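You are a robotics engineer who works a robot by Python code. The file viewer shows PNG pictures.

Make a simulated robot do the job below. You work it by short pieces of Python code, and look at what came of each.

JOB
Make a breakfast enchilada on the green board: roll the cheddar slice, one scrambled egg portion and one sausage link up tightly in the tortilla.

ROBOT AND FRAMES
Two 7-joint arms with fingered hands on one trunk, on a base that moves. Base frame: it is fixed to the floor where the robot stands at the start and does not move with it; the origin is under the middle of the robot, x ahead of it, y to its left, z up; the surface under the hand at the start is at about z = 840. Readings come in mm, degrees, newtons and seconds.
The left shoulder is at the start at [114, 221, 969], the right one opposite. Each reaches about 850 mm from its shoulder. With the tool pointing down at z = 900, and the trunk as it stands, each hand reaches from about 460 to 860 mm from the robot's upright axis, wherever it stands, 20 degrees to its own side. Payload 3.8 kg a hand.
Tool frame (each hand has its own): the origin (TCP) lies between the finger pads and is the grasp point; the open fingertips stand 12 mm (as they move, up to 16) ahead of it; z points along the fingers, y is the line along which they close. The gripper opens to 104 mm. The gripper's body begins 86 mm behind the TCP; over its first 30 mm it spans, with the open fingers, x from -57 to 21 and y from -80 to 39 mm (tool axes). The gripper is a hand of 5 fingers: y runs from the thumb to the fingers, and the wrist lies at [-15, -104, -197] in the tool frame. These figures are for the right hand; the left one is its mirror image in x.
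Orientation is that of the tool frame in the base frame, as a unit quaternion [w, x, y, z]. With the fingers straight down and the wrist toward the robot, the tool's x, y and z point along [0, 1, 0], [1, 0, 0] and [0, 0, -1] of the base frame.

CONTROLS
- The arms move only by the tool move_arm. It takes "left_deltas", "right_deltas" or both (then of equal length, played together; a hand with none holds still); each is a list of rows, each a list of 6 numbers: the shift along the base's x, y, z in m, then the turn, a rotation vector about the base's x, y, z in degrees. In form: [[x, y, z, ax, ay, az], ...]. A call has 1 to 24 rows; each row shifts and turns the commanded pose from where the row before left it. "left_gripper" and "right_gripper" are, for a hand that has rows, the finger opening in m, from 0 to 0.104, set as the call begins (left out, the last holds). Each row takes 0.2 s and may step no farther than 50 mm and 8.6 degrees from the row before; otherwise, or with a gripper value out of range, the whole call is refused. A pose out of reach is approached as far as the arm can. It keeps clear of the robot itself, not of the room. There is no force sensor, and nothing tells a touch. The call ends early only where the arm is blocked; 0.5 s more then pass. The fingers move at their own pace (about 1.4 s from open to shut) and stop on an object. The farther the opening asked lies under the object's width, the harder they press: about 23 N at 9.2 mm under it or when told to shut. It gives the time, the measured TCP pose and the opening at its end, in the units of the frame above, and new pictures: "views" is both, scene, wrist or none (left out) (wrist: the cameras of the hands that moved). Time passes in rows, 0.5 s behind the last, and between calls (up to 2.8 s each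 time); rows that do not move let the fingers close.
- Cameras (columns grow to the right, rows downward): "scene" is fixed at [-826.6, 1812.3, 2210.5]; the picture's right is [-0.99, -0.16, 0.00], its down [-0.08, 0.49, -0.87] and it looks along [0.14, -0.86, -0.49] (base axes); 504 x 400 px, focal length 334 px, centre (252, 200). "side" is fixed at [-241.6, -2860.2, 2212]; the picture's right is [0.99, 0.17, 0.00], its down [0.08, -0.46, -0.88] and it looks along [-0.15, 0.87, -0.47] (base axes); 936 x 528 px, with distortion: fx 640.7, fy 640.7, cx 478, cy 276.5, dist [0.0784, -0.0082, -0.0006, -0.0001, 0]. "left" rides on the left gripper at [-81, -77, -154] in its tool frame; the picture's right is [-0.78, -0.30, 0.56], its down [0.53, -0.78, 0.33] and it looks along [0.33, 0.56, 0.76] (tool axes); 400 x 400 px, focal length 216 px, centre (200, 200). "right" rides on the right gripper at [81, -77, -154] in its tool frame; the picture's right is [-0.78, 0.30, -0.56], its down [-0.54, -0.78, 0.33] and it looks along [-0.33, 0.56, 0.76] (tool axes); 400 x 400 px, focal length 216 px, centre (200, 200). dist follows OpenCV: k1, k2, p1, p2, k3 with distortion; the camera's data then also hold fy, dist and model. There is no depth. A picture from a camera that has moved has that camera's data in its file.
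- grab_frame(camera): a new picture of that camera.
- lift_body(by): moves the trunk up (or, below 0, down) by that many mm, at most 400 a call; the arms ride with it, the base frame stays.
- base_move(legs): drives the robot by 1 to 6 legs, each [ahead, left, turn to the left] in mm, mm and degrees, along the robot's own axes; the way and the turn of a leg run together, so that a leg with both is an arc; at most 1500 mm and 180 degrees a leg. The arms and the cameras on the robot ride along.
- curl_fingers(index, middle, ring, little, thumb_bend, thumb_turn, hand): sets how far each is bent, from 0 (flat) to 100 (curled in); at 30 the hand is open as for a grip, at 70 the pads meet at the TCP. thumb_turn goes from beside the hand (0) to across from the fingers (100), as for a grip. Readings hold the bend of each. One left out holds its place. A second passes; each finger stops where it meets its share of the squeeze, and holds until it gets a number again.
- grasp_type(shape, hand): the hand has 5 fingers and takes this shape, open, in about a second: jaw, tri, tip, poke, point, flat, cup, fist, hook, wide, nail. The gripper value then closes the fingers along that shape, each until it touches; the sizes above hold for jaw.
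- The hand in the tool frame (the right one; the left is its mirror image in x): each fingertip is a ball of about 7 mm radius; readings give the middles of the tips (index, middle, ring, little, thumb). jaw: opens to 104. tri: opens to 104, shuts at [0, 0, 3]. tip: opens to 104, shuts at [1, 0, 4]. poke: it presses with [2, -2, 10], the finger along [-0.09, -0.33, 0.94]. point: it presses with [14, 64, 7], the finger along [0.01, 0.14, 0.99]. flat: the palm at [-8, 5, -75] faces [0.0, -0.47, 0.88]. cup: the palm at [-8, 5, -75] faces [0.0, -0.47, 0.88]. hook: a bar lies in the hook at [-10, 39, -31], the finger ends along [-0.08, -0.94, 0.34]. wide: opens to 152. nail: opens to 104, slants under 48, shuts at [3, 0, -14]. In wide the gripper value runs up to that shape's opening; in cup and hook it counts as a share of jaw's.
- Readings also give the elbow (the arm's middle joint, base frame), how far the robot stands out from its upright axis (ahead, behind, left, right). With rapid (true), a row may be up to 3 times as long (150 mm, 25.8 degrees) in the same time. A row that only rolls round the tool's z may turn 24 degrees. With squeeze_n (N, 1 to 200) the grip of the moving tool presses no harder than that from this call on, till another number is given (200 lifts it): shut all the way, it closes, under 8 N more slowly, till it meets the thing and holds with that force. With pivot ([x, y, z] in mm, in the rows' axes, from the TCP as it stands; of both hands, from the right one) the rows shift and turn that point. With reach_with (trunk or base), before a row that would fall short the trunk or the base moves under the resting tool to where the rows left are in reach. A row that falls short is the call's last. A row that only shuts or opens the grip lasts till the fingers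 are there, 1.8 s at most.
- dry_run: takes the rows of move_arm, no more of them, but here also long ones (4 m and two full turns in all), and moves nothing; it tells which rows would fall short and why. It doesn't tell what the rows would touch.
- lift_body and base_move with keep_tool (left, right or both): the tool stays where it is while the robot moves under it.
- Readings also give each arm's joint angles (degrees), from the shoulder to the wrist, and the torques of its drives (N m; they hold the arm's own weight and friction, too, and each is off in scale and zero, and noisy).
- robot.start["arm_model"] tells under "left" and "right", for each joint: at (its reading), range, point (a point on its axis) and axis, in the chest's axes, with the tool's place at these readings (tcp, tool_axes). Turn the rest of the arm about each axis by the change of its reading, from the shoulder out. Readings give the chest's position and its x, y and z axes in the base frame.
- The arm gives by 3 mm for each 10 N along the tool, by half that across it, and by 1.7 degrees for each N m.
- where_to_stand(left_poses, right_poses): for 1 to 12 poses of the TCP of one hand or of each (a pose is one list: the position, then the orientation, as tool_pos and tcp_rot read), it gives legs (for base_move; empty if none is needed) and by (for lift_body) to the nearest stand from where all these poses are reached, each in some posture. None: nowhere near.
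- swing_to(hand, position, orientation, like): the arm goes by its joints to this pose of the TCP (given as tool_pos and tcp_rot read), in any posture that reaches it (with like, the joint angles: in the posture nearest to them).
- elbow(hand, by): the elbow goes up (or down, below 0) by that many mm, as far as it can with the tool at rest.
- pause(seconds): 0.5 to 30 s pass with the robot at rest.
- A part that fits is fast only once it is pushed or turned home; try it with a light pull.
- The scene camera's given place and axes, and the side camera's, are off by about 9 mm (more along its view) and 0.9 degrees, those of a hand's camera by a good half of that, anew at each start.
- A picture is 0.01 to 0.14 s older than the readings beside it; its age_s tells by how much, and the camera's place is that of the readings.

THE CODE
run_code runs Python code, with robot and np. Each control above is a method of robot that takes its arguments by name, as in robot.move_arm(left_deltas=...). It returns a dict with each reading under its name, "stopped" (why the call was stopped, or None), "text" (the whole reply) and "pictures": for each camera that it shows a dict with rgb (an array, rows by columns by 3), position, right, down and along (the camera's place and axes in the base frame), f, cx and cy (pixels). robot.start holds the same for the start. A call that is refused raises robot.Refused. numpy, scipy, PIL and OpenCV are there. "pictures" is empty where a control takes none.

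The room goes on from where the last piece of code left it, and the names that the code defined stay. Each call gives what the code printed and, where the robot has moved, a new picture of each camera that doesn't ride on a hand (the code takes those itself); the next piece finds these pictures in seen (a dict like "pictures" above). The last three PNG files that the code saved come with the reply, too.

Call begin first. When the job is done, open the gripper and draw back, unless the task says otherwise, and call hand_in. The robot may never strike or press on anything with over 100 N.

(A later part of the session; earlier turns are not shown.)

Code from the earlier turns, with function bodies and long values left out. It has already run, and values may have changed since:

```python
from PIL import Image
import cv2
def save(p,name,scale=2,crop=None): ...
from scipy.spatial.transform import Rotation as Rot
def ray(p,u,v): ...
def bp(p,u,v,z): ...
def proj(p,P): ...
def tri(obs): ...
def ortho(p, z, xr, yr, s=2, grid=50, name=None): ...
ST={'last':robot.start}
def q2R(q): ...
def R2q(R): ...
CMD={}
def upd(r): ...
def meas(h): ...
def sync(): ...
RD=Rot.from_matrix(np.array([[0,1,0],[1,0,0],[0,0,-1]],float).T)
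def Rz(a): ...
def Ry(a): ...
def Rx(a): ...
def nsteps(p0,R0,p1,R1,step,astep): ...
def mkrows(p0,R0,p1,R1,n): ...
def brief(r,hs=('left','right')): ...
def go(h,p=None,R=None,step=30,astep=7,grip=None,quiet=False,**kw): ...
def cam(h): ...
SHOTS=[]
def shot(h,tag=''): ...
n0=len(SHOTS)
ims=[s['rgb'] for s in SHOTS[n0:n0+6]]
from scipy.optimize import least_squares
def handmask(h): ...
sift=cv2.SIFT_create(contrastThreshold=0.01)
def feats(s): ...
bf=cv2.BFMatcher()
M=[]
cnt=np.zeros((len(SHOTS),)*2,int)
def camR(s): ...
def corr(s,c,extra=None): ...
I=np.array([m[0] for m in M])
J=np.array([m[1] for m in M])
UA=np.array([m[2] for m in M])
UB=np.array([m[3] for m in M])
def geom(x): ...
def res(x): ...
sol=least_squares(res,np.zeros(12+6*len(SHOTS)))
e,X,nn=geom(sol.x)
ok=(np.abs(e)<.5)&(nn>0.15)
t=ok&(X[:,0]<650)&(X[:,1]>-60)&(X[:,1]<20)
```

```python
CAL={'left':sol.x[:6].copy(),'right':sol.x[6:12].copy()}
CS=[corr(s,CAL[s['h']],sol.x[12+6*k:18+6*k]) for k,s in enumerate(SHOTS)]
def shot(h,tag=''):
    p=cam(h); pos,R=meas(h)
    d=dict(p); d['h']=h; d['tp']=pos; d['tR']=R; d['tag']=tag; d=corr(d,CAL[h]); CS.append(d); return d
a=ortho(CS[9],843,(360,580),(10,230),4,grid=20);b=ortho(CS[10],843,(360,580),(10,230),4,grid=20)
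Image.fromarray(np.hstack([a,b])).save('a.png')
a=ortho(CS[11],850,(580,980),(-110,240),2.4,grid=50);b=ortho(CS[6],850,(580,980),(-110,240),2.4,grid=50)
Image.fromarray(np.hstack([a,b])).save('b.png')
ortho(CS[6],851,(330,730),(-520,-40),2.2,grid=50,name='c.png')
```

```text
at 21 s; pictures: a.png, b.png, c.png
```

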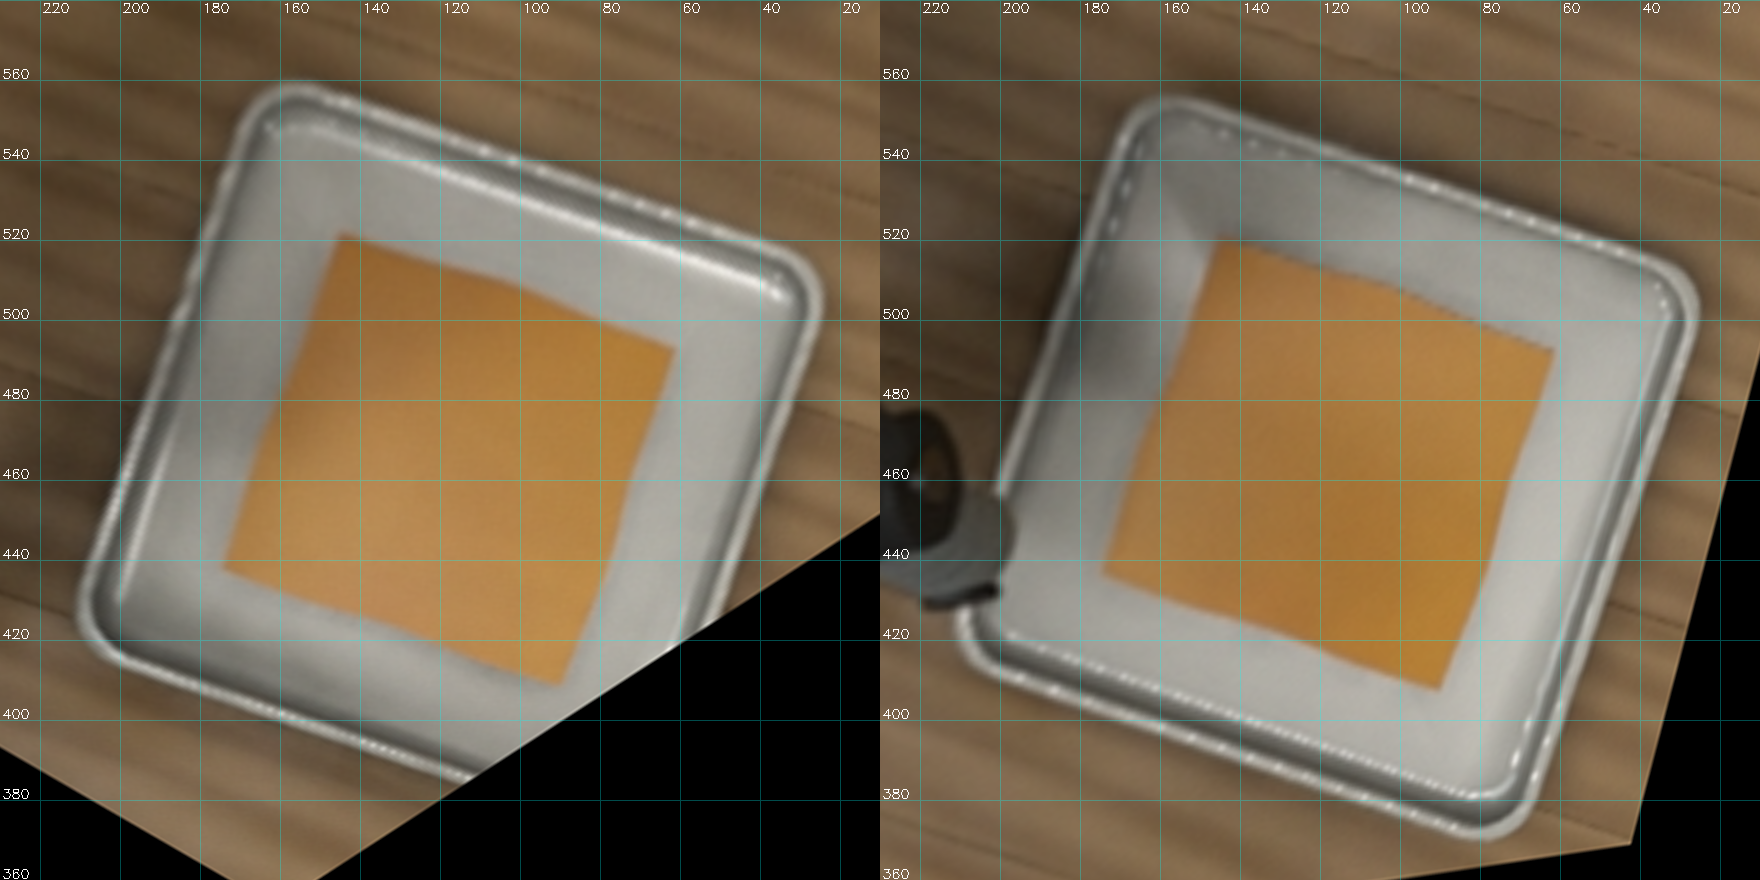

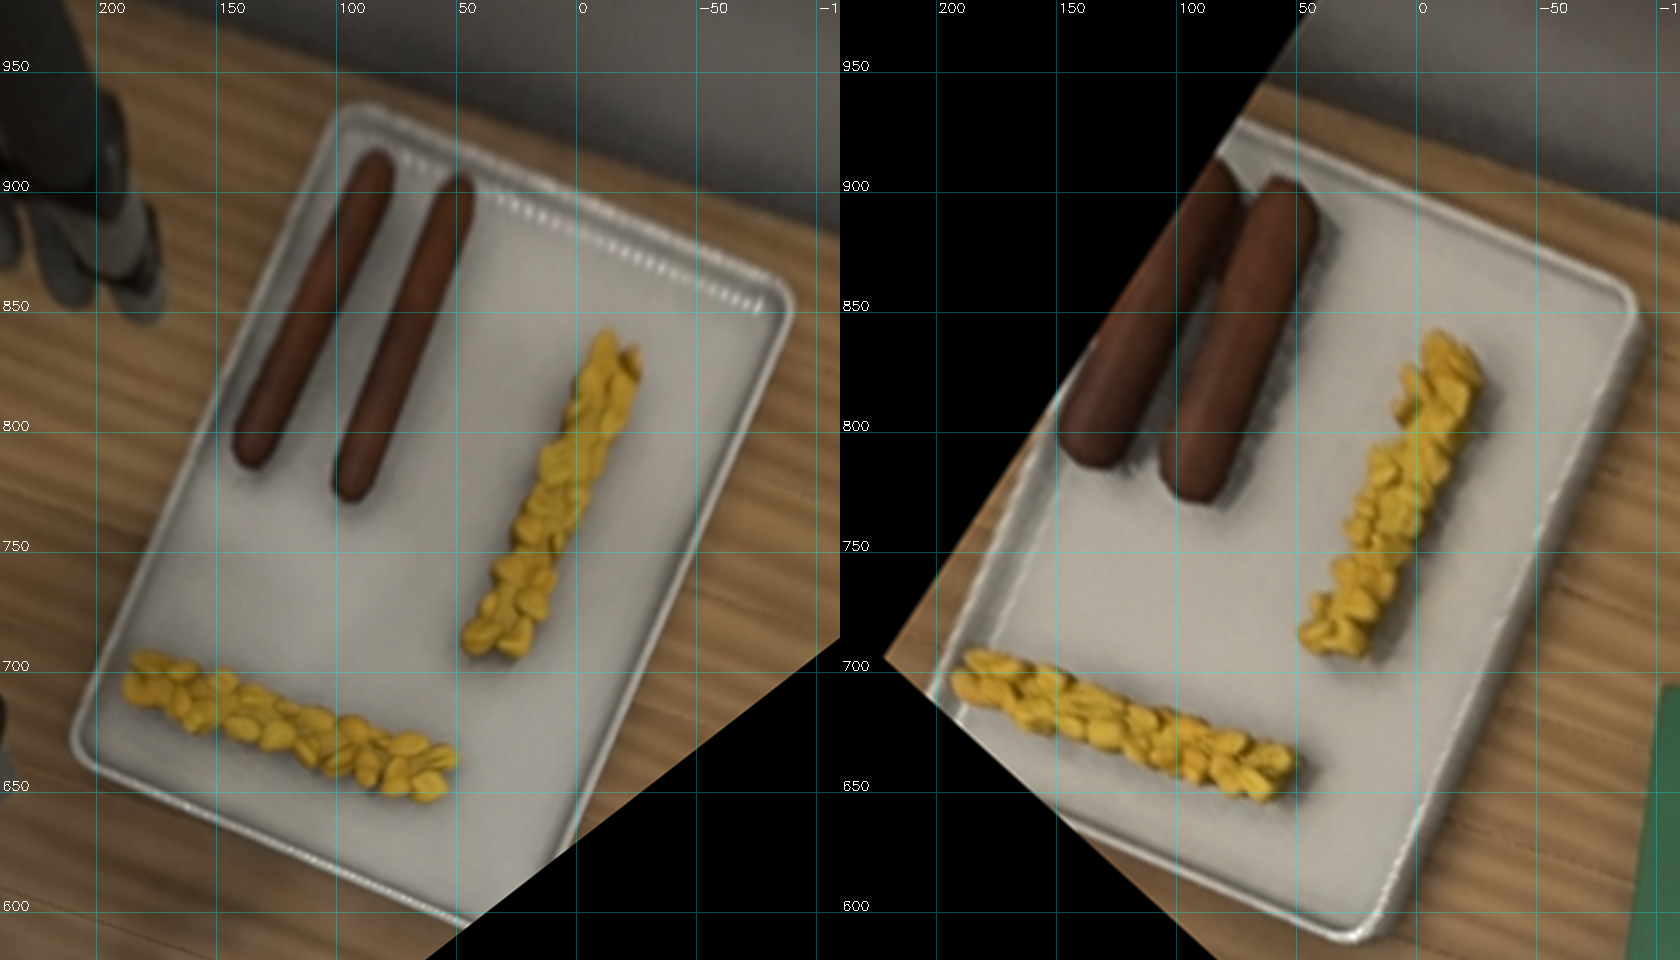

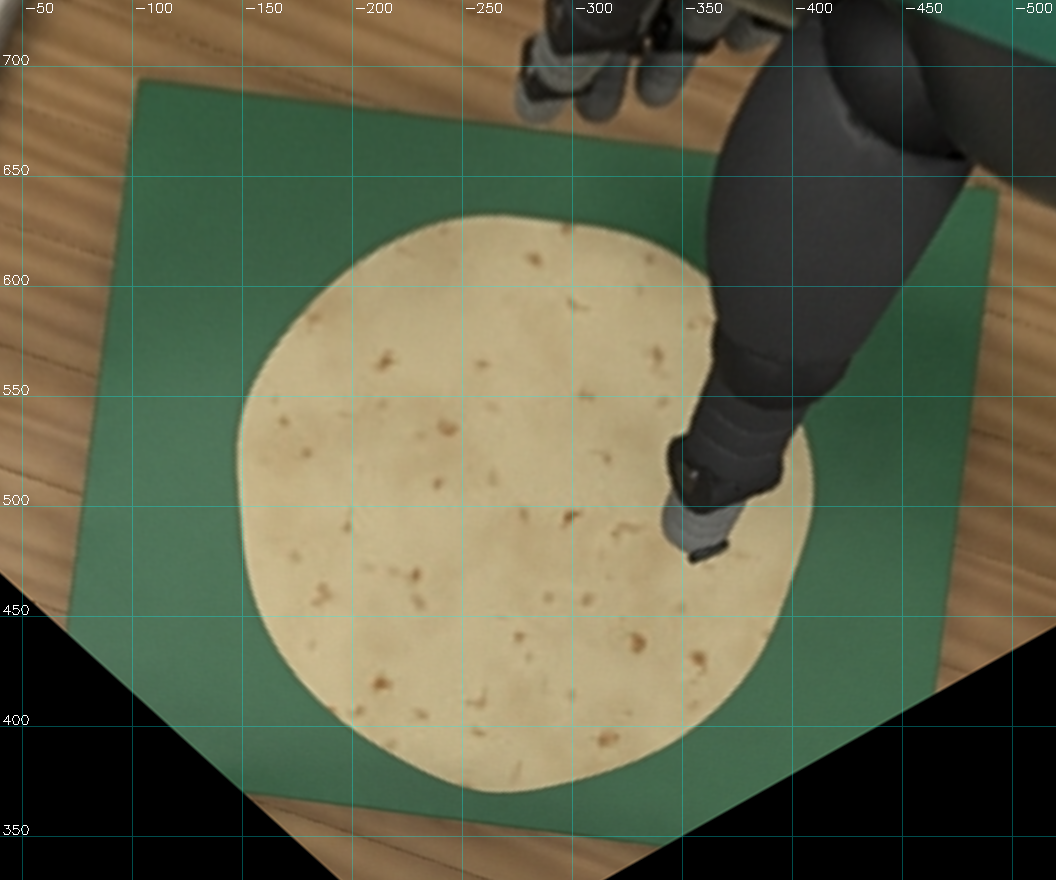

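```python
Z6=[0.0]*6
def grip(h,w,n=1,**kw):
    r=upd(robot.move_arm(**{h+'_deltas':[Z6]*n,h+'_gripper':w/1000},**kw)); return r
def shape(h,s): return upd(robot.grasp_type(shape=s,hand=h))
def tips(h):
    p,R=meas(h); return p+R.apply(np.array(ST['last'][h+'_fingertips']))
TAB={}
for s in ['jaw','tri','tip','nail']:
    shape('left',s); print(s); TAB[s]=[]
    for w in [104,80,60,48,40,30,20,10,0]:
        r=grip('left',w); TAB[s].append((w,r['left_grip_width'],np.array(r['left_fingertips'])))
        print(w,r['left_grip_width'],r['left_fingertips'],r['left_bend'])
```

```text
jaw
104 103.8 [[-5.6, 57.8, 3.0], [10.9, 58.3, 4.0], [27.5, 60.3, 0.4], [43.4, 56.9, -18.6], [-0.6, -59.3, 2.1]] [30.0, 30.0, 30.0, 30.0, 30.0, 97.0]
80 79.6 [[-6.1, 45.8, 3.9], [10.8, 47.0, 3.9], [27.2, 47.5, -0.2], [41.6, 48.5, -14.8], [0.2, -44.3, 2.4]] [40.0, 40.0, 39.0, 40.0, 40.0, 99.0]
60 59.6 [[-6.3, 36.5, 4.5], [10.7, 37.4, 4.3], [26.6, 38.1, -0.2], [41.0, 39.7, -11.9], [0.1, -36.9, 3.0]] [47.0, 47.0, 47.0, 47.0, 47.0, 100.0]
48 47.0 [[-5.6, 31.1, 4.4], [11.8, 31.4, 4.8], [26.9, 32.4, 0.5], [41.8, 33.8, -13.2], [0.6, -30.4, 3.1]] [52.0, 52.0, 51.0, 51.0, 51.0, 100.0]
40 41.5 [[-5.5, 27.2, 4.3], [10.3, 26.9, 4.1], [27.5, 27.8, 0.2], [43.0, 30.1, -13.3], [-0.7, -27.0, 1.7]] [55.0, 55.0, 54.0, 54.0, 53.0, 100.0]
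30 30.4 [[-6.0, 21.1, 3.8], [11.1, 21.1, 3.8], [26.7, 23.1, 0.3], [41.9, 23.9, -12.7], [0.0, -20.7, 2.8]] [59.0, 59.0, 58.0, 59.0, 58.0, 100.0]
20 19.2 [[-5.9, 15.4, 4.2], [11.4, 16.6, 4.5], [27.5, 17.3, -0.1], [43.7, 18.8, -13.4], [-0.1, -15.9, 3.3]] [63.0, 63.0, 62.0, 63.0, 63.0, 100.0]
10 11.5 [[-5.2, 11.3, 3.5], [11.3, 12.3, 2.9], [27.4, 13.4, -0.3], [42.6, 15.3, -13.0], [-0.9, -8.1, 1.9]] [68.0, 67.0, 66.0, 66.0, 65.0, 100.0]
0 0.2 [[-6.1, 4.3, 3.9], [11.2, 1.6, 2.7], [27.3, 3.2, -0.4], [43.6, 5.6, -12.3], [-0.4, -0.6, 2.0]] [70.0, 71.0, 71.0, 71.0, 70.0, 100.0]
tri
104 102.7 [[-8.3, 54.0, 4.5], [9.0, 59.2, 3.8], [25.0, -7.4, -55.4], [35.9, -8.1, -61.9], [-0.4, -59.6, 1.1]] [33.0, 30.0, 95.0, 96.0, 30.0, 97.0]
80 79.1 [[-8.6, 47.4, 4.7], [8.4, 47.1, 4.4], [24.6, -8.3, -55.6], [37.1, -7.9, -62.2], [-0.2, -46.5, 3.3]] [39.0, 40.0, 95.0, 96.0, 40.0, 99.0]
60 58.9 [[-8.8, 36.6, 4.4], [9.0, 37.0, 3.6], [25.2, -6.8, -55.2], [35.5, -7.8, -62.1], [0.1, -36.8, 2.9]] [47.0, 47.0, 95.0, 96.0, 48.0, 100.0]
48 44.3 [[-8.6, 28.6, 3.7], [9.4, 28.6, 3.5], [25.0, -6.7, -55.7], [35.8, -8.2, -62.8], [0.6, -27.6, 1.9]] [54.0, 54.0, 95.0, 97.0, 54.0, 100.0]
40 40.8 [[-9.4, 27.8, 3.6], [8.2, 26.7, 2.7], [24.6, -7.1, -54.7], [37.1, -8.1, -61.0], [-0.1, -26.6, 3.2]] [55.0, 55.0, 95.0, 96.0, 54.0, 100.0]
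30 28.5 [[-9.1, 20.6, 3.7], [8.9, 21.6, 4.6], [25.2, -7.1, -55.7], [35.7, -7.5, -62.1], [-0.4, -21.8, 2.8]] [59.0, 59.0, 95.0, 96.0, 59.0, 100.0]
20 18.5 [[-9.1, 16.6, 4.3], [8.6, 16.6, 4.4], [24.6, -6.8, -54.8], [35.7, -7.5, -62.1], [0.3, -17.1, 2.6]] [62.0, 62.0, 95.0, 96.0, 63.0, 100.0]
10 7.5 [[-8.4, 11.7, 4.1], [7.9, 11.6, 4.4], [24.6, -6.8, -54.8], [37.1, -7.9, -61.5], [0.2, -13.1, 3.7]] [65.0, 66.0, 95.0, 96.0, 67.0, 100.0]
0 0.0 [[-11.5, 1.9, 3.6], [7.3, 3.0, 2.7], [25.3, -7.6, -58.1], [36.6, -7.9, -64.1], [-0.9, -1.8, 2.2]] [71.0, 71.0, 97.0, 98.0, 70.0, 100.0]
tip
104 104.1 [[-0.3, 59.3, 2.0], [8.5, -2.5, -46.0], [24.8, -7.5, -55.3], [36.3, -8.8, -62.4], [-0.3, -59.7, 1.7]] [30.0, 93.0, 95.0, 96.0, 30.0, 97.0]
80 69.9 [[0.1, 36.5, 4.6], [8.1, -4.3, -48.5], [25.1, -5.9, -56.5], [36.6, -8.3, -64.4], [-0.3, -38.3, 3.5]] [46.0, 94.0, 96.0, 98.0, 42.0, 100.0]
60 60.0 [[-0.3, 37.8, 4.4], [8.1, -3.4, -46.8], [24.4, -7.4, -56.1], [36.7, -7.8, -61.7], [-1.3, -37.2, 3.1]] [47.0, 93.0, 95.0, 96.0, 46.0, 100.0]
48 47.6 [[-0.2, 31.0, 3.1], [9.2, -4.2, -46.6], [24.4, -7.1, -54.9], [35.5, -8.4, -61.6], [-0.3, -32.7, 2.0]] [51.0, 93.0, 95.0, 96.0, 52.0, 100.0]
40 40.1 [[0.1, 26.8, 4.5], [9.2, -4.2, -46.6], [24.4, -7.1, -54.9], [36.6, -7.9, -61.4], [0.2, -28.3, 2.6]] [54.0, 93.0, 95.0, 96.0, 55.0, 100.0]
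30 29.1 [[-0.3, 21.0, 3.6], [8.0, -4.2, -46.2], [24.4, -7.1, -54.9], [35.9, -7.9, -62.0], [0.1, -21.2, 3.7]] [58.0, 93.0, 95.0, 96.0, 59.0, 100.0]
20 17.2 [[0.3, 17.8, 3.7], [8.0, -4.2, -46.2], [24.4, -7.1, -54.9], [35.9, -7.9, -62.0], [0.4, -18.0, 2.9]] [62.0, 93.0, 95.0, 96.0, 64.0, 100.0]
10 14.0 [[-1.3, 9.2, 2.5], [8.8, -4.3, -47.9], [24.8, -7.1, -56.1], [35.9, -7.9, -62.0], [-0.1, -8.8, 2.2]] [69.0, 93.0, 96.0, 97.0, 65.0, 100.0]
0 0.0 [[-2.1, 5.7, 3.8], [9.1, -3.5, -49.7], [25.1, -7.0, -57.5], [35.3, -8.1, -65.6], [0.9, -3.6, 1.7]] [70.0, 95.0, 97.0, 98.0, 70.0, 100.0]
nail
104 97.8 [[-0.3, 58.0, 2.3], [9.2, -3.2, -47.4], [25.0, -7.4, -55.0], [36.7, -8.7, -62.4], [-0.1, -59.7, 0.4]] [30.0, 93.0, 95.0, 96.0, 34.0, 98.0]
80 77.1 [[-0.1, 46.2, 3.3], [9.2, -3.2, -47.4], [25.0, -7.4, -55.0], [36.7, -8.7, -62.4], [0.6, -47.9, 2.7]] [40.0, 93.0, 95.0, 96.0, 40.0, 99.0]
60 60.2 [[-0.4, 36.5, -4.2], [9.2, -3.2, -47.4], [25.0, -7.4, -55.0], [36.7, -8.7, -62.4], [0.6, -38.8, -4.7]] [51.0, 93.0, 95.0, 96.0, 38.0, 100.0]
48 47.7 [[-0.8, 30.3, -13.8], [9.2, -3.2, -47.4], [25.0, -7.4, -55.0], [36.7, -8.7, -62.4], [-1.1, -31.2, -13.8]] [60.0, 93.0, 95.0, 96.0, 39.0, 100.0]
40 41.0 [[-1.8, 27.3, -14.7], [8.7, -3.1, -47.9], [24.9, -6.7, -55.7], [36.1, -8.6, -61.7], [-2.2, -26.9, -15.2]] [64.0, 93.0, 95.0, 96.0, 43.0, 100.0]
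30 31.1 [[-2.0, 24.3, -15.2], [9.0, -3.5, -47.2], [24.9, -7.0, -55.0], [35.9, -9.5, -62.0], [-1.9, -24.0, -14.7]] [70.0, 93.0, 95.0, 96.0, 50.0, 100.0]
20 21.0 [[-3.2, 16.8, -13.2], [8.8, -3.7, -46.9], [24.9, -7.0, -55.0], [35.9, -9.5, -62.0], [-1.9, -17.8, -14.9]] [72.0, 93.0, 95.0, 96.0, 50.0, 100.0]
10 10.1 [[-3.7, 12.3, -14.0], [8.8, -3.7, -46.9], [24.9, -7.0, -55.0], [35.9, -7.9, -62.0], [-2.7, -13.1, -16.3]] [74.0, 93.0, 95.0, 96.0, 50.0, 100.0]
0 0.2 [[-4.3, 5.3, -13.1], [8.8, -3.7, -46.9], [24.9, -7.0, -55.0], [35.8, -7.4, -61.5], [-2.2, -7.2, -15.4]] [76.0, 93.0, 95.0, 96.0, 50.0, 100.0]
at 63 s; pictures: scene, side
```

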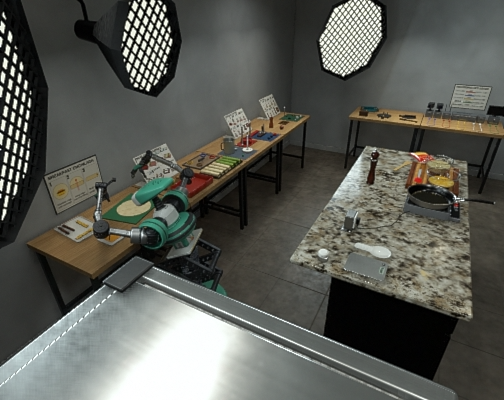

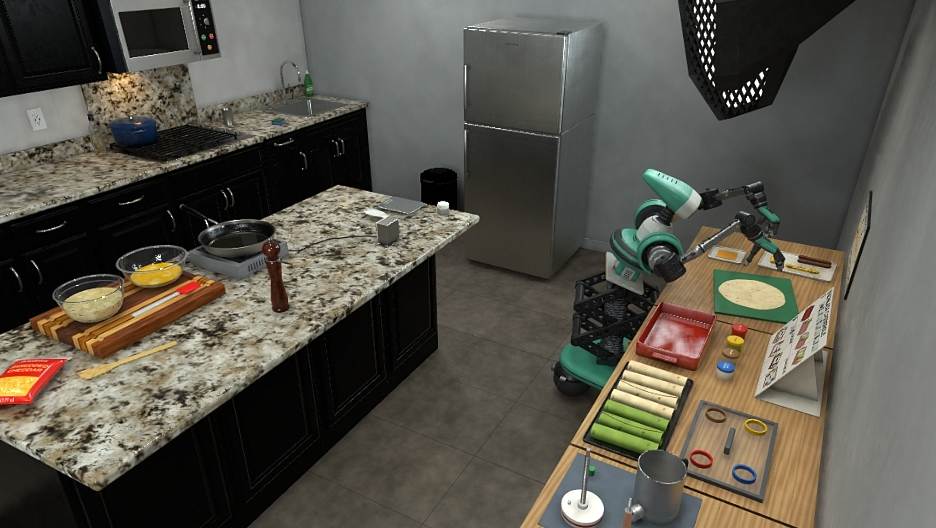

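```python
shape('left','jaw'); grip('left',104)
psc=cam('scene'); psd=cam('side')
save(psc,'a.png',5,(20,130,260,330)); save(psd,'b.png',4,(520,150,800,450))
def pose(p,R): return list(map(float,p))+list(map(float,R2q(R)))
def dry(h,seq):
    p0,R0=CMD[h]; rows=[]
    for p,R in seq:
        rows+=mkrows(p0,R0,p,R,1); p0,R0=np.array(p,float),R
    r=robot.dry_run(**{h+'_deltas':rows}); print(r['text']); return r
dry('left',[([465,118,950],Rz(-19)*RD),([465,118,856],Rz(-19)*RD),([465,118,950],Rz(-19)*RD),([465,-270,950],Rz(-7)*RD),([465,-270,865],Rz(-7)*RD)])
dry('left',[([840,70,950],Rz(-110)*RD),([840,70,856],Rz(-110)*RD)])
dry('left',[([840,70,950],Rz(70)*RD),([840,70,856],Rz(70)*RD)])
print(robot.where_to_stand(left_poses=[pose([840,70,856],Rz(-110)*RD)])['text'])
print(robot.where_to_stand(left_poses=[pose([465,118,856],Rz(-19)*RD),pose([465,-270,865],Rz(-7)*RD),pose([678,120,856],Rz(-17)*RD)])['text'])
```

```text
every row is in reach
left fingertips at the last pose, as now bent (base frame): [[522.0, -283.0, 862.0], [525.0, -266.0, 861.0], [528.0, -249.0, 865.0], [527.0, -234.0, 884.0], [407.0, -263.0, 863.0]]
left hand would fall short: row 1, 2 (row 1: the arm is stretched; short by 162.0 mm and 42.0 degrees; no clear posture reaches the last pose from here; it does with the base 300.0 mm ahead and 0.0 to the left; with reach_with the robot looks for a place from which the rows are in reach)
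left fingertips at the last pose, as now bent (base frame): [[815.0, 18.0, 853.0], [831.0, 11.0, 852.0], [847.0, 5.0, 856.0], [862.0, 2.0, 875.0], [861.0, 126.0, 854.0]]
left hand would fall short: row 1, 2 (row 1: the arm is stretched; short by 102.0 mm and 32.0 degrees; no clear posture reaches the last pose from here; it does with the base 200.0 mm ahead and 0.0 to the left; with reach_with the robot looks for a place from which the rows are in reach)
left fingertips at the last pose, as now bent (base frame): [[866.0, 123.0, 853.0], [850.0, 130.0, 852.0], [834.0, 135.0, 856.0], [820.0, 139.0, 875.0], [820.0, 15.0, 854.0]]
legs: [[150.0, 150.0, 0.0], [0.0, 0.0, -60.0]]
by: 100.0
legs: [[0.0, 0.0, -15.0]]
by: 100.0
at 67 s; pictures: scene, side, a.png, b.png
```

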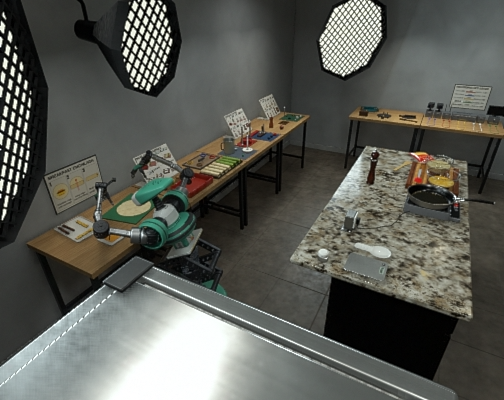

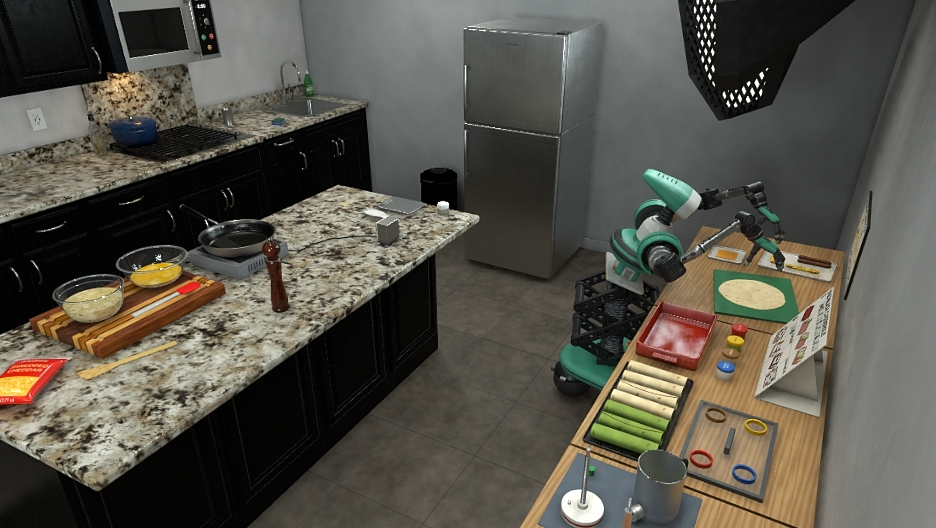

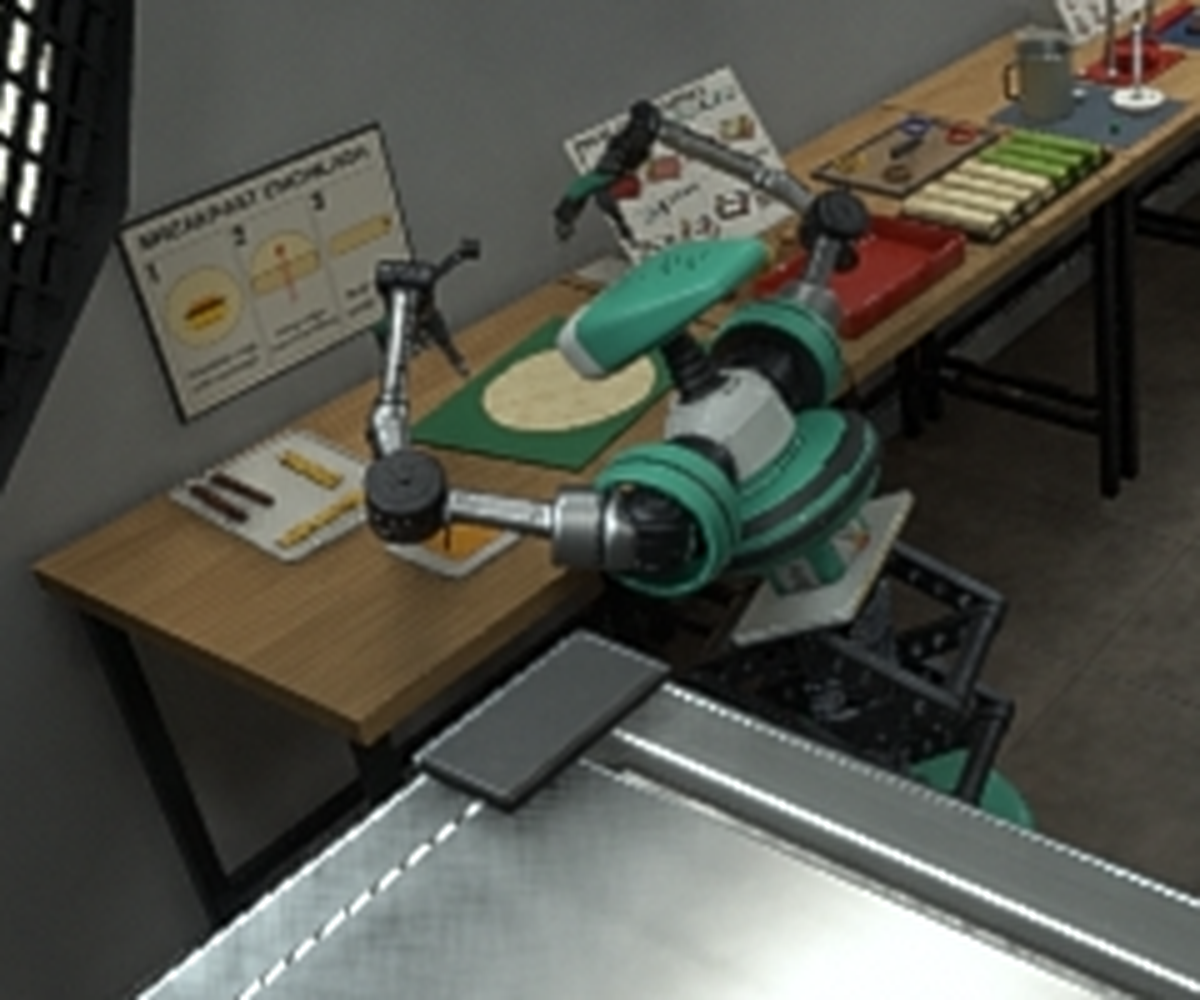

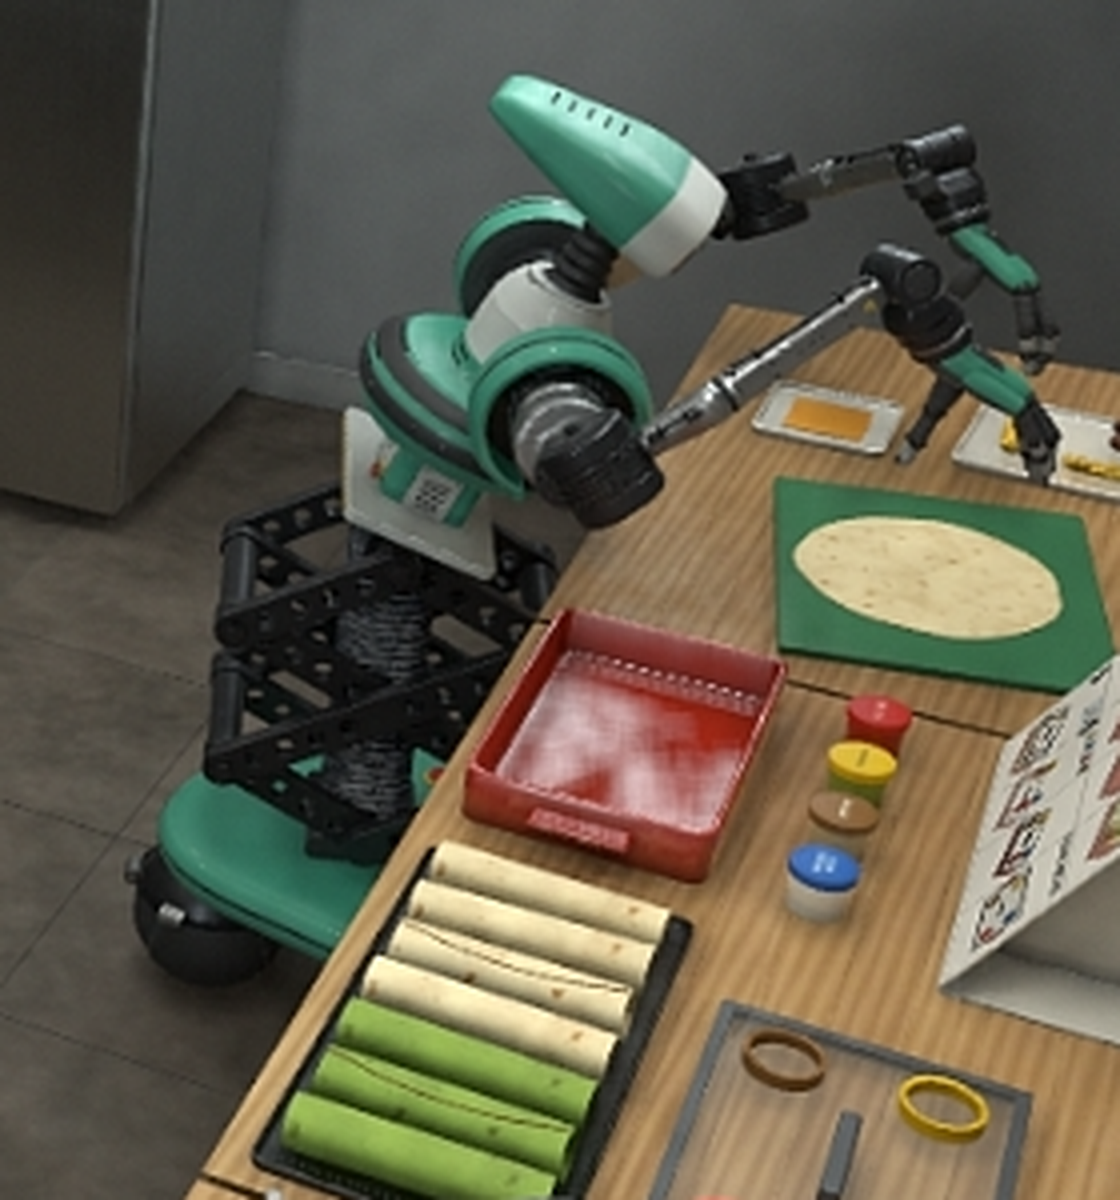

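```python
r=upd(robot.lift_body(by=120)); print(r['text']); sync()
go('right',[480,-450,1080],RD)
shape('left','tri'); grip('left',36)
CH=np.array([464.7,117.8]); RC=Rz(-19)*RD
r=go('left',[*CH,1000],RC)
r=go('left',[*CH,890],RC)
print(r['text'])
s=shot('left'); save(s,'l.png',2.5)
```

```text
time_s: 71.0
left_tool_pos: [561.0, -59.1, 1138.5]
left_tcp_rot: [0.067, 0.858, 0.496, -0.115]
left_grip_width: 97.5
left_shape: jaw
left_bend: [31.0, 30.0, 30.0, 31.0, 19.0, 97.0]
left_fingertips: [[-5.7, 58.6, 3.5], [11.5, 58.6, 4.2], [27.8, 58.3, -0.2], [42.3, 56.4, -19.0], [0.2, -58.7, 2.1]]
left_joint angles: [97.5, 11.6, -47.6, 78.3, 68.9, -91.0, 33.1]
left_joint torques: [16.16, -1.41, 6.37, 0.88, -0.02, 0.6, 0.14]
left_elbow: [349.3, 260.1, 1121.7]
right_tool_pos: [481.1, -400.2, 1167.7]
right_tcp_rot: [-0.002, 0.706, 0.708, -0.002]
right_grip_width: 103.6
right_shape: jaw
right_bend: [30.0, 30.0, 30.0, 30.0, 30.0, 97.0]
right_fingertips: [[5.7, 58.1, 3.1], [-10.8, 59.2, 4.4], [-28.0, 58.6, 0.1], [-42.8, 57.2, -19.8], [0.4, -59.4, 1.9]]
right_joint angles: [13.2, 112.8, 23.6, 99.0, 107.3, -75.4, 17.7]
right_joint torques: [8.01, 9.75, 7.68, -3.3, -0.09, 0.58, -0.03]
right_elbow: [84.7, -485.5, 1239.2]
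trunk travel left (down, up): [-195.0, 261.0]
robot x, y, heading: [-1.0, 0.4, 0.1]
stands out: [643.0, 316.0, 336.0, 558.0]
chest position: [22.5, -0.4, 1120.2]
chest axes: [[0.9838, 0.0001, -0.1793], [-0.0001, 1.0, 0.0001], [0.1793, -0.0001, 0.9838]]
right pos [ 479.4 -450.  1082.1] err [-0.6  0.   2.1] aerr [ 0.4 -0.4 -0.3] w 103.6 t 73.0 stop None
left pos [ 464.   116.5 1000.5] err [-0.7 -1.3  0.5] aerr [ 0.1 -0.1  0. ] w 34.1 t 78.4 stop None
left pos [461.5 119.2 892.3] err [-3.2  1.4  2.3] aerr [ 0.2 -0.1  0. ] w 34.1 t 79.7 stop None
time_s: 79.7
left_tool_pos: [461.5, 119.2, 892.3]
left_tcp_rot: [-0.001, 0.814, 0.581, 0.002]
left_grip_width: 34.1
left_shape: tri
left_bend: [56.0, 56.0, 95.0, 96.0, 57.0, 100.0]
left_fingertips: [[-9.2, 25.2, 3.8], [8.9, 24.6, 4.4], [24.9, -7.5, -54.7], [37.9, -8.5, -61.2], [0.1, -25.9, 3.5]]
left_joint angles: [59.1, 54.2, -51.6, 131.1, 47.4, -81.2, 45.6]
left_joint torques: [9.47, 2.3, 6.56, 1.63, -0.56, 0.5, 0.15]
left_elbow: [213.5, 444.0, 1004.2]
right_tool_pos: [479.4, -450.0, 1082.5]
right_tcp_rot: [0.002, 0.709, 0.705, 0.005]
right_grip_width: 103.6
right_shape: jaw
right_bend: [30.0, 30.0, 30.0, 30.0, 30.0, 97.0]
right_fingertips: [[5.7, 58.1, 3.1], [-10.8, 59.2, 4.4], [-28.0, 58.6, 0.1], [-42.8, 57.2, -19.8], [0.4, -59.4, 1.9]]
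right_joint angles: [26.1, 87.6, 13.7, 104.2, 85.8, -82.9, 14.2]
right_joint torques: [7.48, 10.78, 7.68, 0.04, -0.16, 0.74, -0.02]
right_elbow: [89.3, -513.2, 1117.7]
left joints allow a turn about the tool's z of: [210.0, -120.0]
trunk travel left (down, up): [-195.0, 261.0]
robot x, y, heading: [-1.1, 0.4, 0.1]
stands out: [555.0, 316.0, 517.0, 572.0]
chest position: [22.9, -0.2, 1120.1]
chest axes: [[0.984, 0.0, -0.1782], [0.0, 1.0, 0.0], [0.1782, 0.0, 0.984]]
at 80 s; pictures: scene, side, l.png
```

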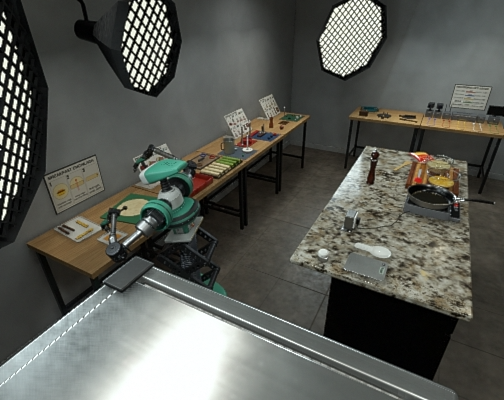

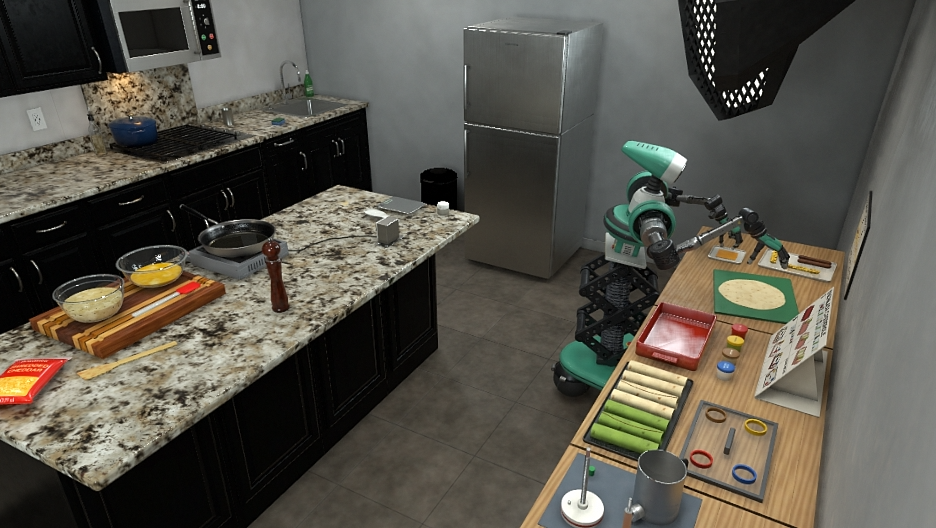

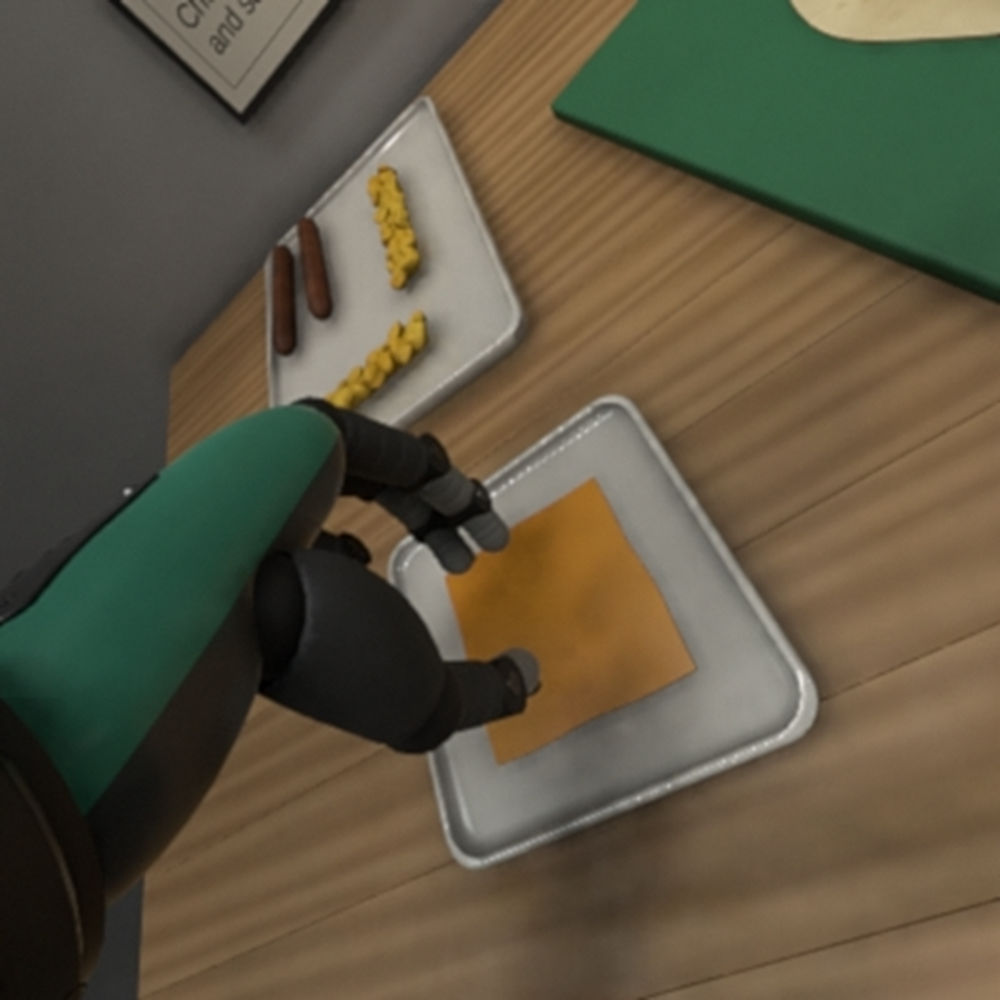

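```python
AM=robot.start['arm_model']
def fk(h,q,r=None):
    r=r or ST['last']; m=AM[h]
    C=np.array(r['chest axes']).T; c0=np.array(r['chest position'])
    R=Rot.identity(); t=np.zeros(3); pts=[];axs=[]
    for k in range(7):
        a=R.apply(m['axis'][k]); a/=np.linalg.norm(a); p=R.apply(m['point'][k])+t
        pts.append(c0+C@p); axs.append(C@a)
        Q=Rot.from_rotvec(a*np.radians(q[k]-m['at'][k])); R=Q*R; t=Q.apply(t-p)+p
    tcp=c0+C@(R.apply(m['tcp'])+t); Rt=Rot.from_matrix(C@R.as_matrix()@np.array(m['tool_axes']).T)
    return tcp,Rt,np.array(pts),np.array(axs)
def jac(h,P=None):
    r=ST['last']; tcp,Rt,pts,axs=fk(h,r[h+'_joint angles']); P=tcp if P is None else P
    return np.cross(axs,(P-pts)/1000)
def tq(h): return np.array(ST['last'][h+'_joint torques'])
print(fk('left',ST['last']['left_joint angles'])[0]); print(np.round(jac('left'),3))
for z in [880,870,866,863,861,859,858,857]:
    r=go('left',[*CH,z],RC,quiet=True); p,_=meas('left')
    print(z,np.round(p-CMD['left'][0],1),tq('left'),np.round(tips('left')[[0,1,4],2],1))
s=shot('left'); save(s,'l.png',4,(130,130,360,360))
```

```text
[462.63509909 118.13482555 892.53334075]
[[ 0.221  0.     0.401]
 [ 0.077  0.447 -0.068]
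 [ 0.219  0.057  0.37 ]
 [-0.261 -0.241  0.134]
 [-0.187 -0.102 -0.065]
 [ 0.073 -0.192  0.081]
 [-0.    -0.037  0.009]]
880 [-1.5  0.9  3.8] [ 9.61  2.45  7.05  1.79 -0.48  0.46  0.13] [880.  879.5 880.3]
870 [-2.3  1.2  3.7] [ 9.57  2.49  6.82  1.48 -0.51  0.45  0.14] [869.9 869.4 870.2]
866 [-2.2  0.1  2. ] [ 9.68  2.03  6.84  1.62 -0.58  0.44  0.14] [864.1 863.6 864.6]
863 [-1.1  0.1  2.9] [10.5   1.53  6.64  1.36 -0.58  0.31  0.15] [862.  861.5 862.4]
861 [-1.9 -0.4  2.8] [ 9.67  2.42  6.71  1.74 -0.55  0.45  0.14] [859.9 859.4 860.3]
859 [-1.2 -0.1  2.8] [ 9.83  1.76  6.69  1.61 -0.55  0.45  0.13] [857.9 857.4 858.3]
858 [-1.5 -0.2  1.2] [ 9.73  1.62  6.74  1.6  -0.53  0.43  0.11] [855.3 854.8 855.7]
857 [-1.3 -0.2  2.1] [ 9.48  1.65  6.44  1.4  -0.58  0.46  0.09] [855.2 854.7 855.6]
at 84 s; pictures: scene, side, l.png
```

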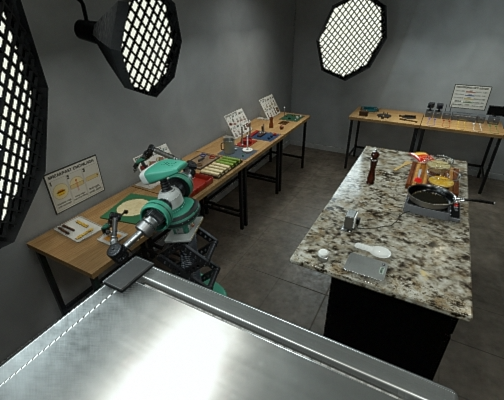

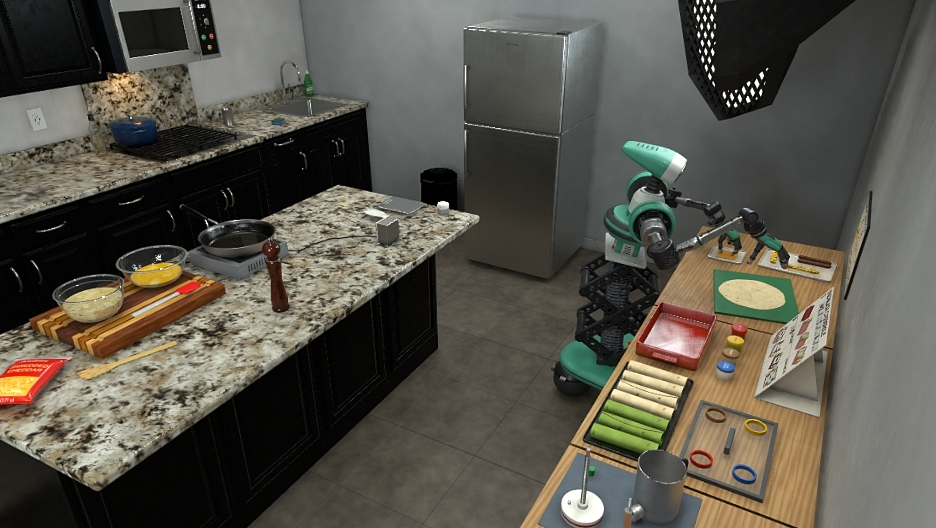

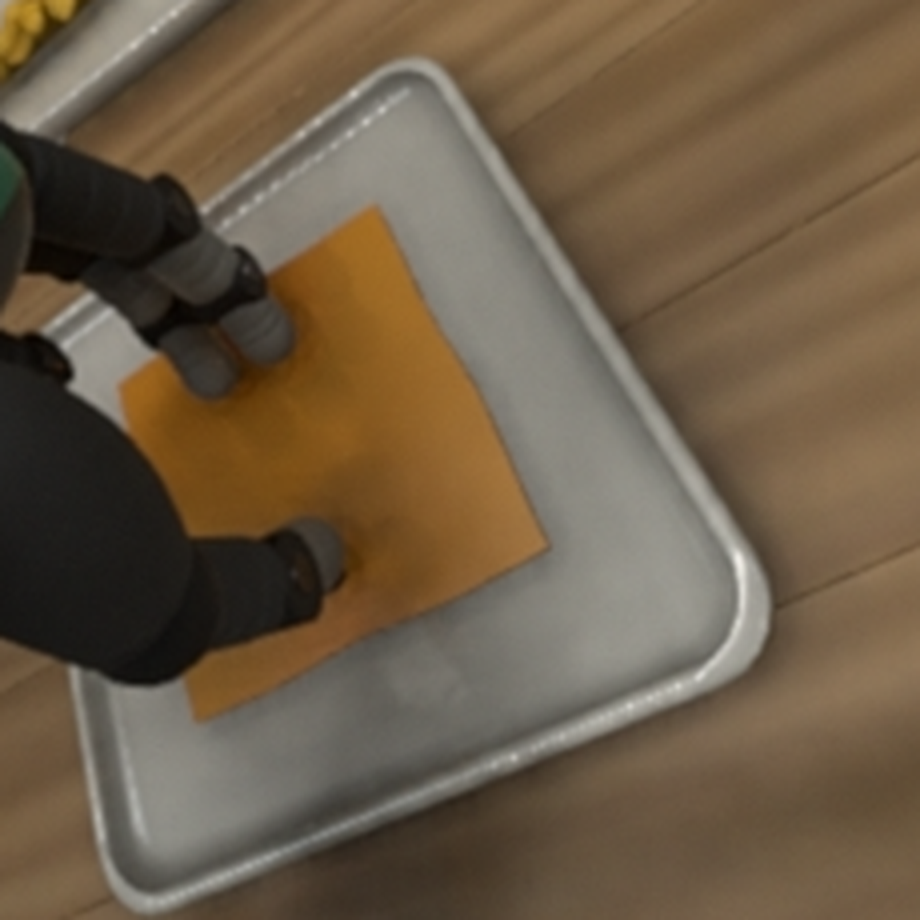

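```python
def probe(h,zs,xy=None):
    for z in zs:
        p0=CMD[h][0]; r=go(h,[p0[0],p0[1],z],None,quiet=True); p,_=meas(h)
        print(z,np.round(p-CMD[h][0],1),tq(h),np.round(tips(h)[[0,1,4],2],1),r[h+'_grip_width'])
probe('left',[856,855,854,853,852,851])
s=shot('left'); save(s,'l.png',4,(130,130,360,360))
```

```text
856 [-1.3 -1.3  3.9] [ 9.42  1.67  6.54  1.58 -0.58  0.47  0.14] [856.  855.5 856.4] 34.1
855 [-0.2 -0.9  4. ] [ 8.8   1.76  5.75  1.1  -0.47  0.38  0.11] [855.2 854.7 855.5] 34.5
854 [-1.5 -1.5  4.7] [ 7.96  2.21  5.04  1.91 -0.1   0.31  0.16] [854.7 854.5 856.3] 38.4
853 [-0.9 -2.3  5.2] [7.84 2.8  5.33 1.94 0.03 0.   0.05] [855.4 855.2 856.6] 33.5
852 [-0.8 -1.9  6.7] [ 6.92  3.21  4.27  0.92 -0.03 -0.39  0.02] [855.5 855.1 856.7] 31.0
851 [ 0.  -1.7  6.2] [ 6.33  3.94  3.45  0.64  0.26 -0.82 -0.02] [854.2 853.6 855.5] 31.6
at 88 s; pictures: scene, side, l.png
```

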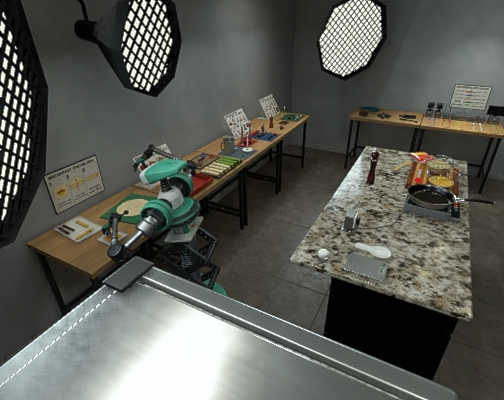

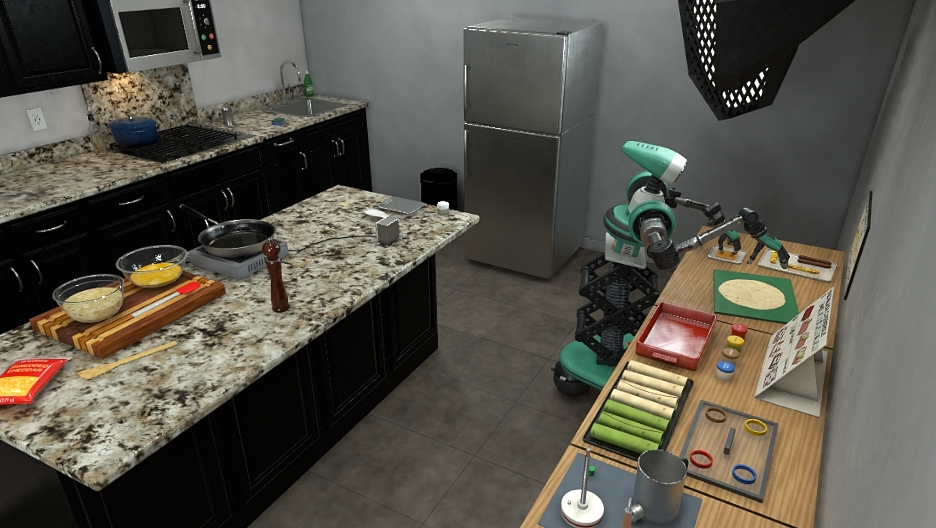

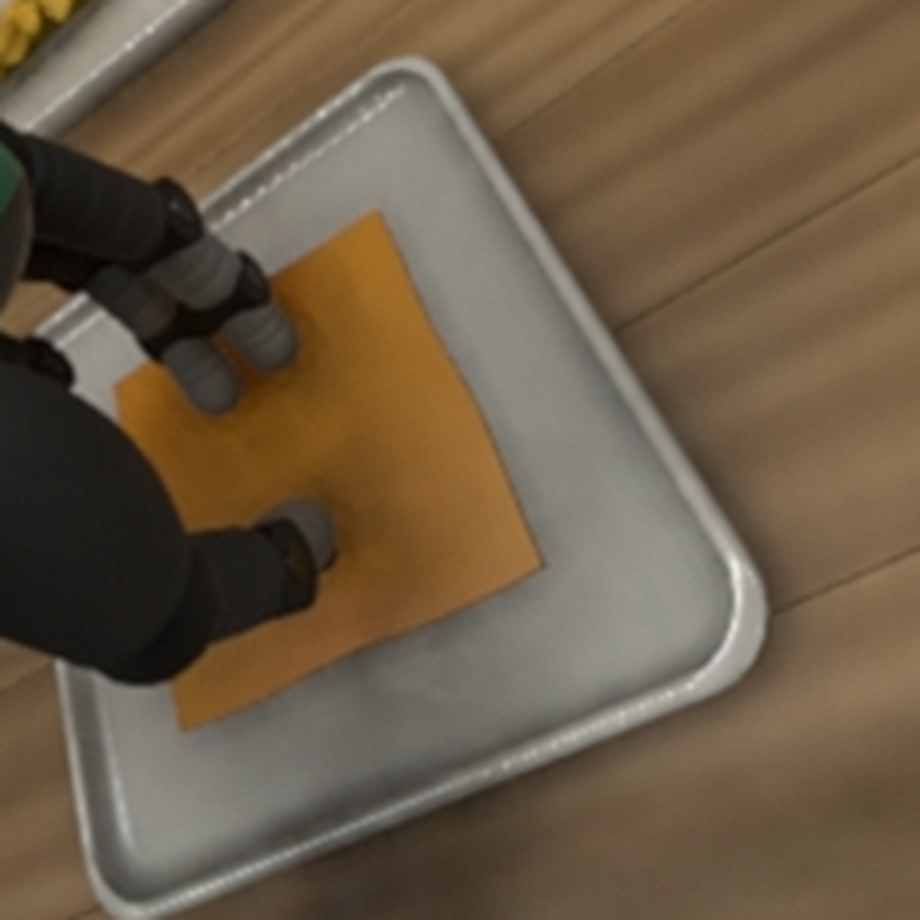

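```python
probe('left',[854])
r=grip('left',18,n=3,squeeze_n=6); print(r['left_grip_width'],r['left_fingertips'],tq('left'))
s=shot('left'); save(s,'l.png',4,(130,130,360,360))
```

```text
854 [-0.1 -1.2  3.4] [ 7.92  3.71  4.9   0.48 -0.14 -0.44 -0.02] [854.3 853.7 855.7] 31.7
21.5 [[-8.7, 17.4, 4.8], [9.1, 15.6, 3.9], [24.5, -6.6, -56.7], [35.6, -7.9, -62.7], [0.2, -16.6, 2.1]] [ 8.03  3.05  4.61  1.39  0.14 -0.27  0.04]
at 89 s; pictures: scene, side, l.png
```

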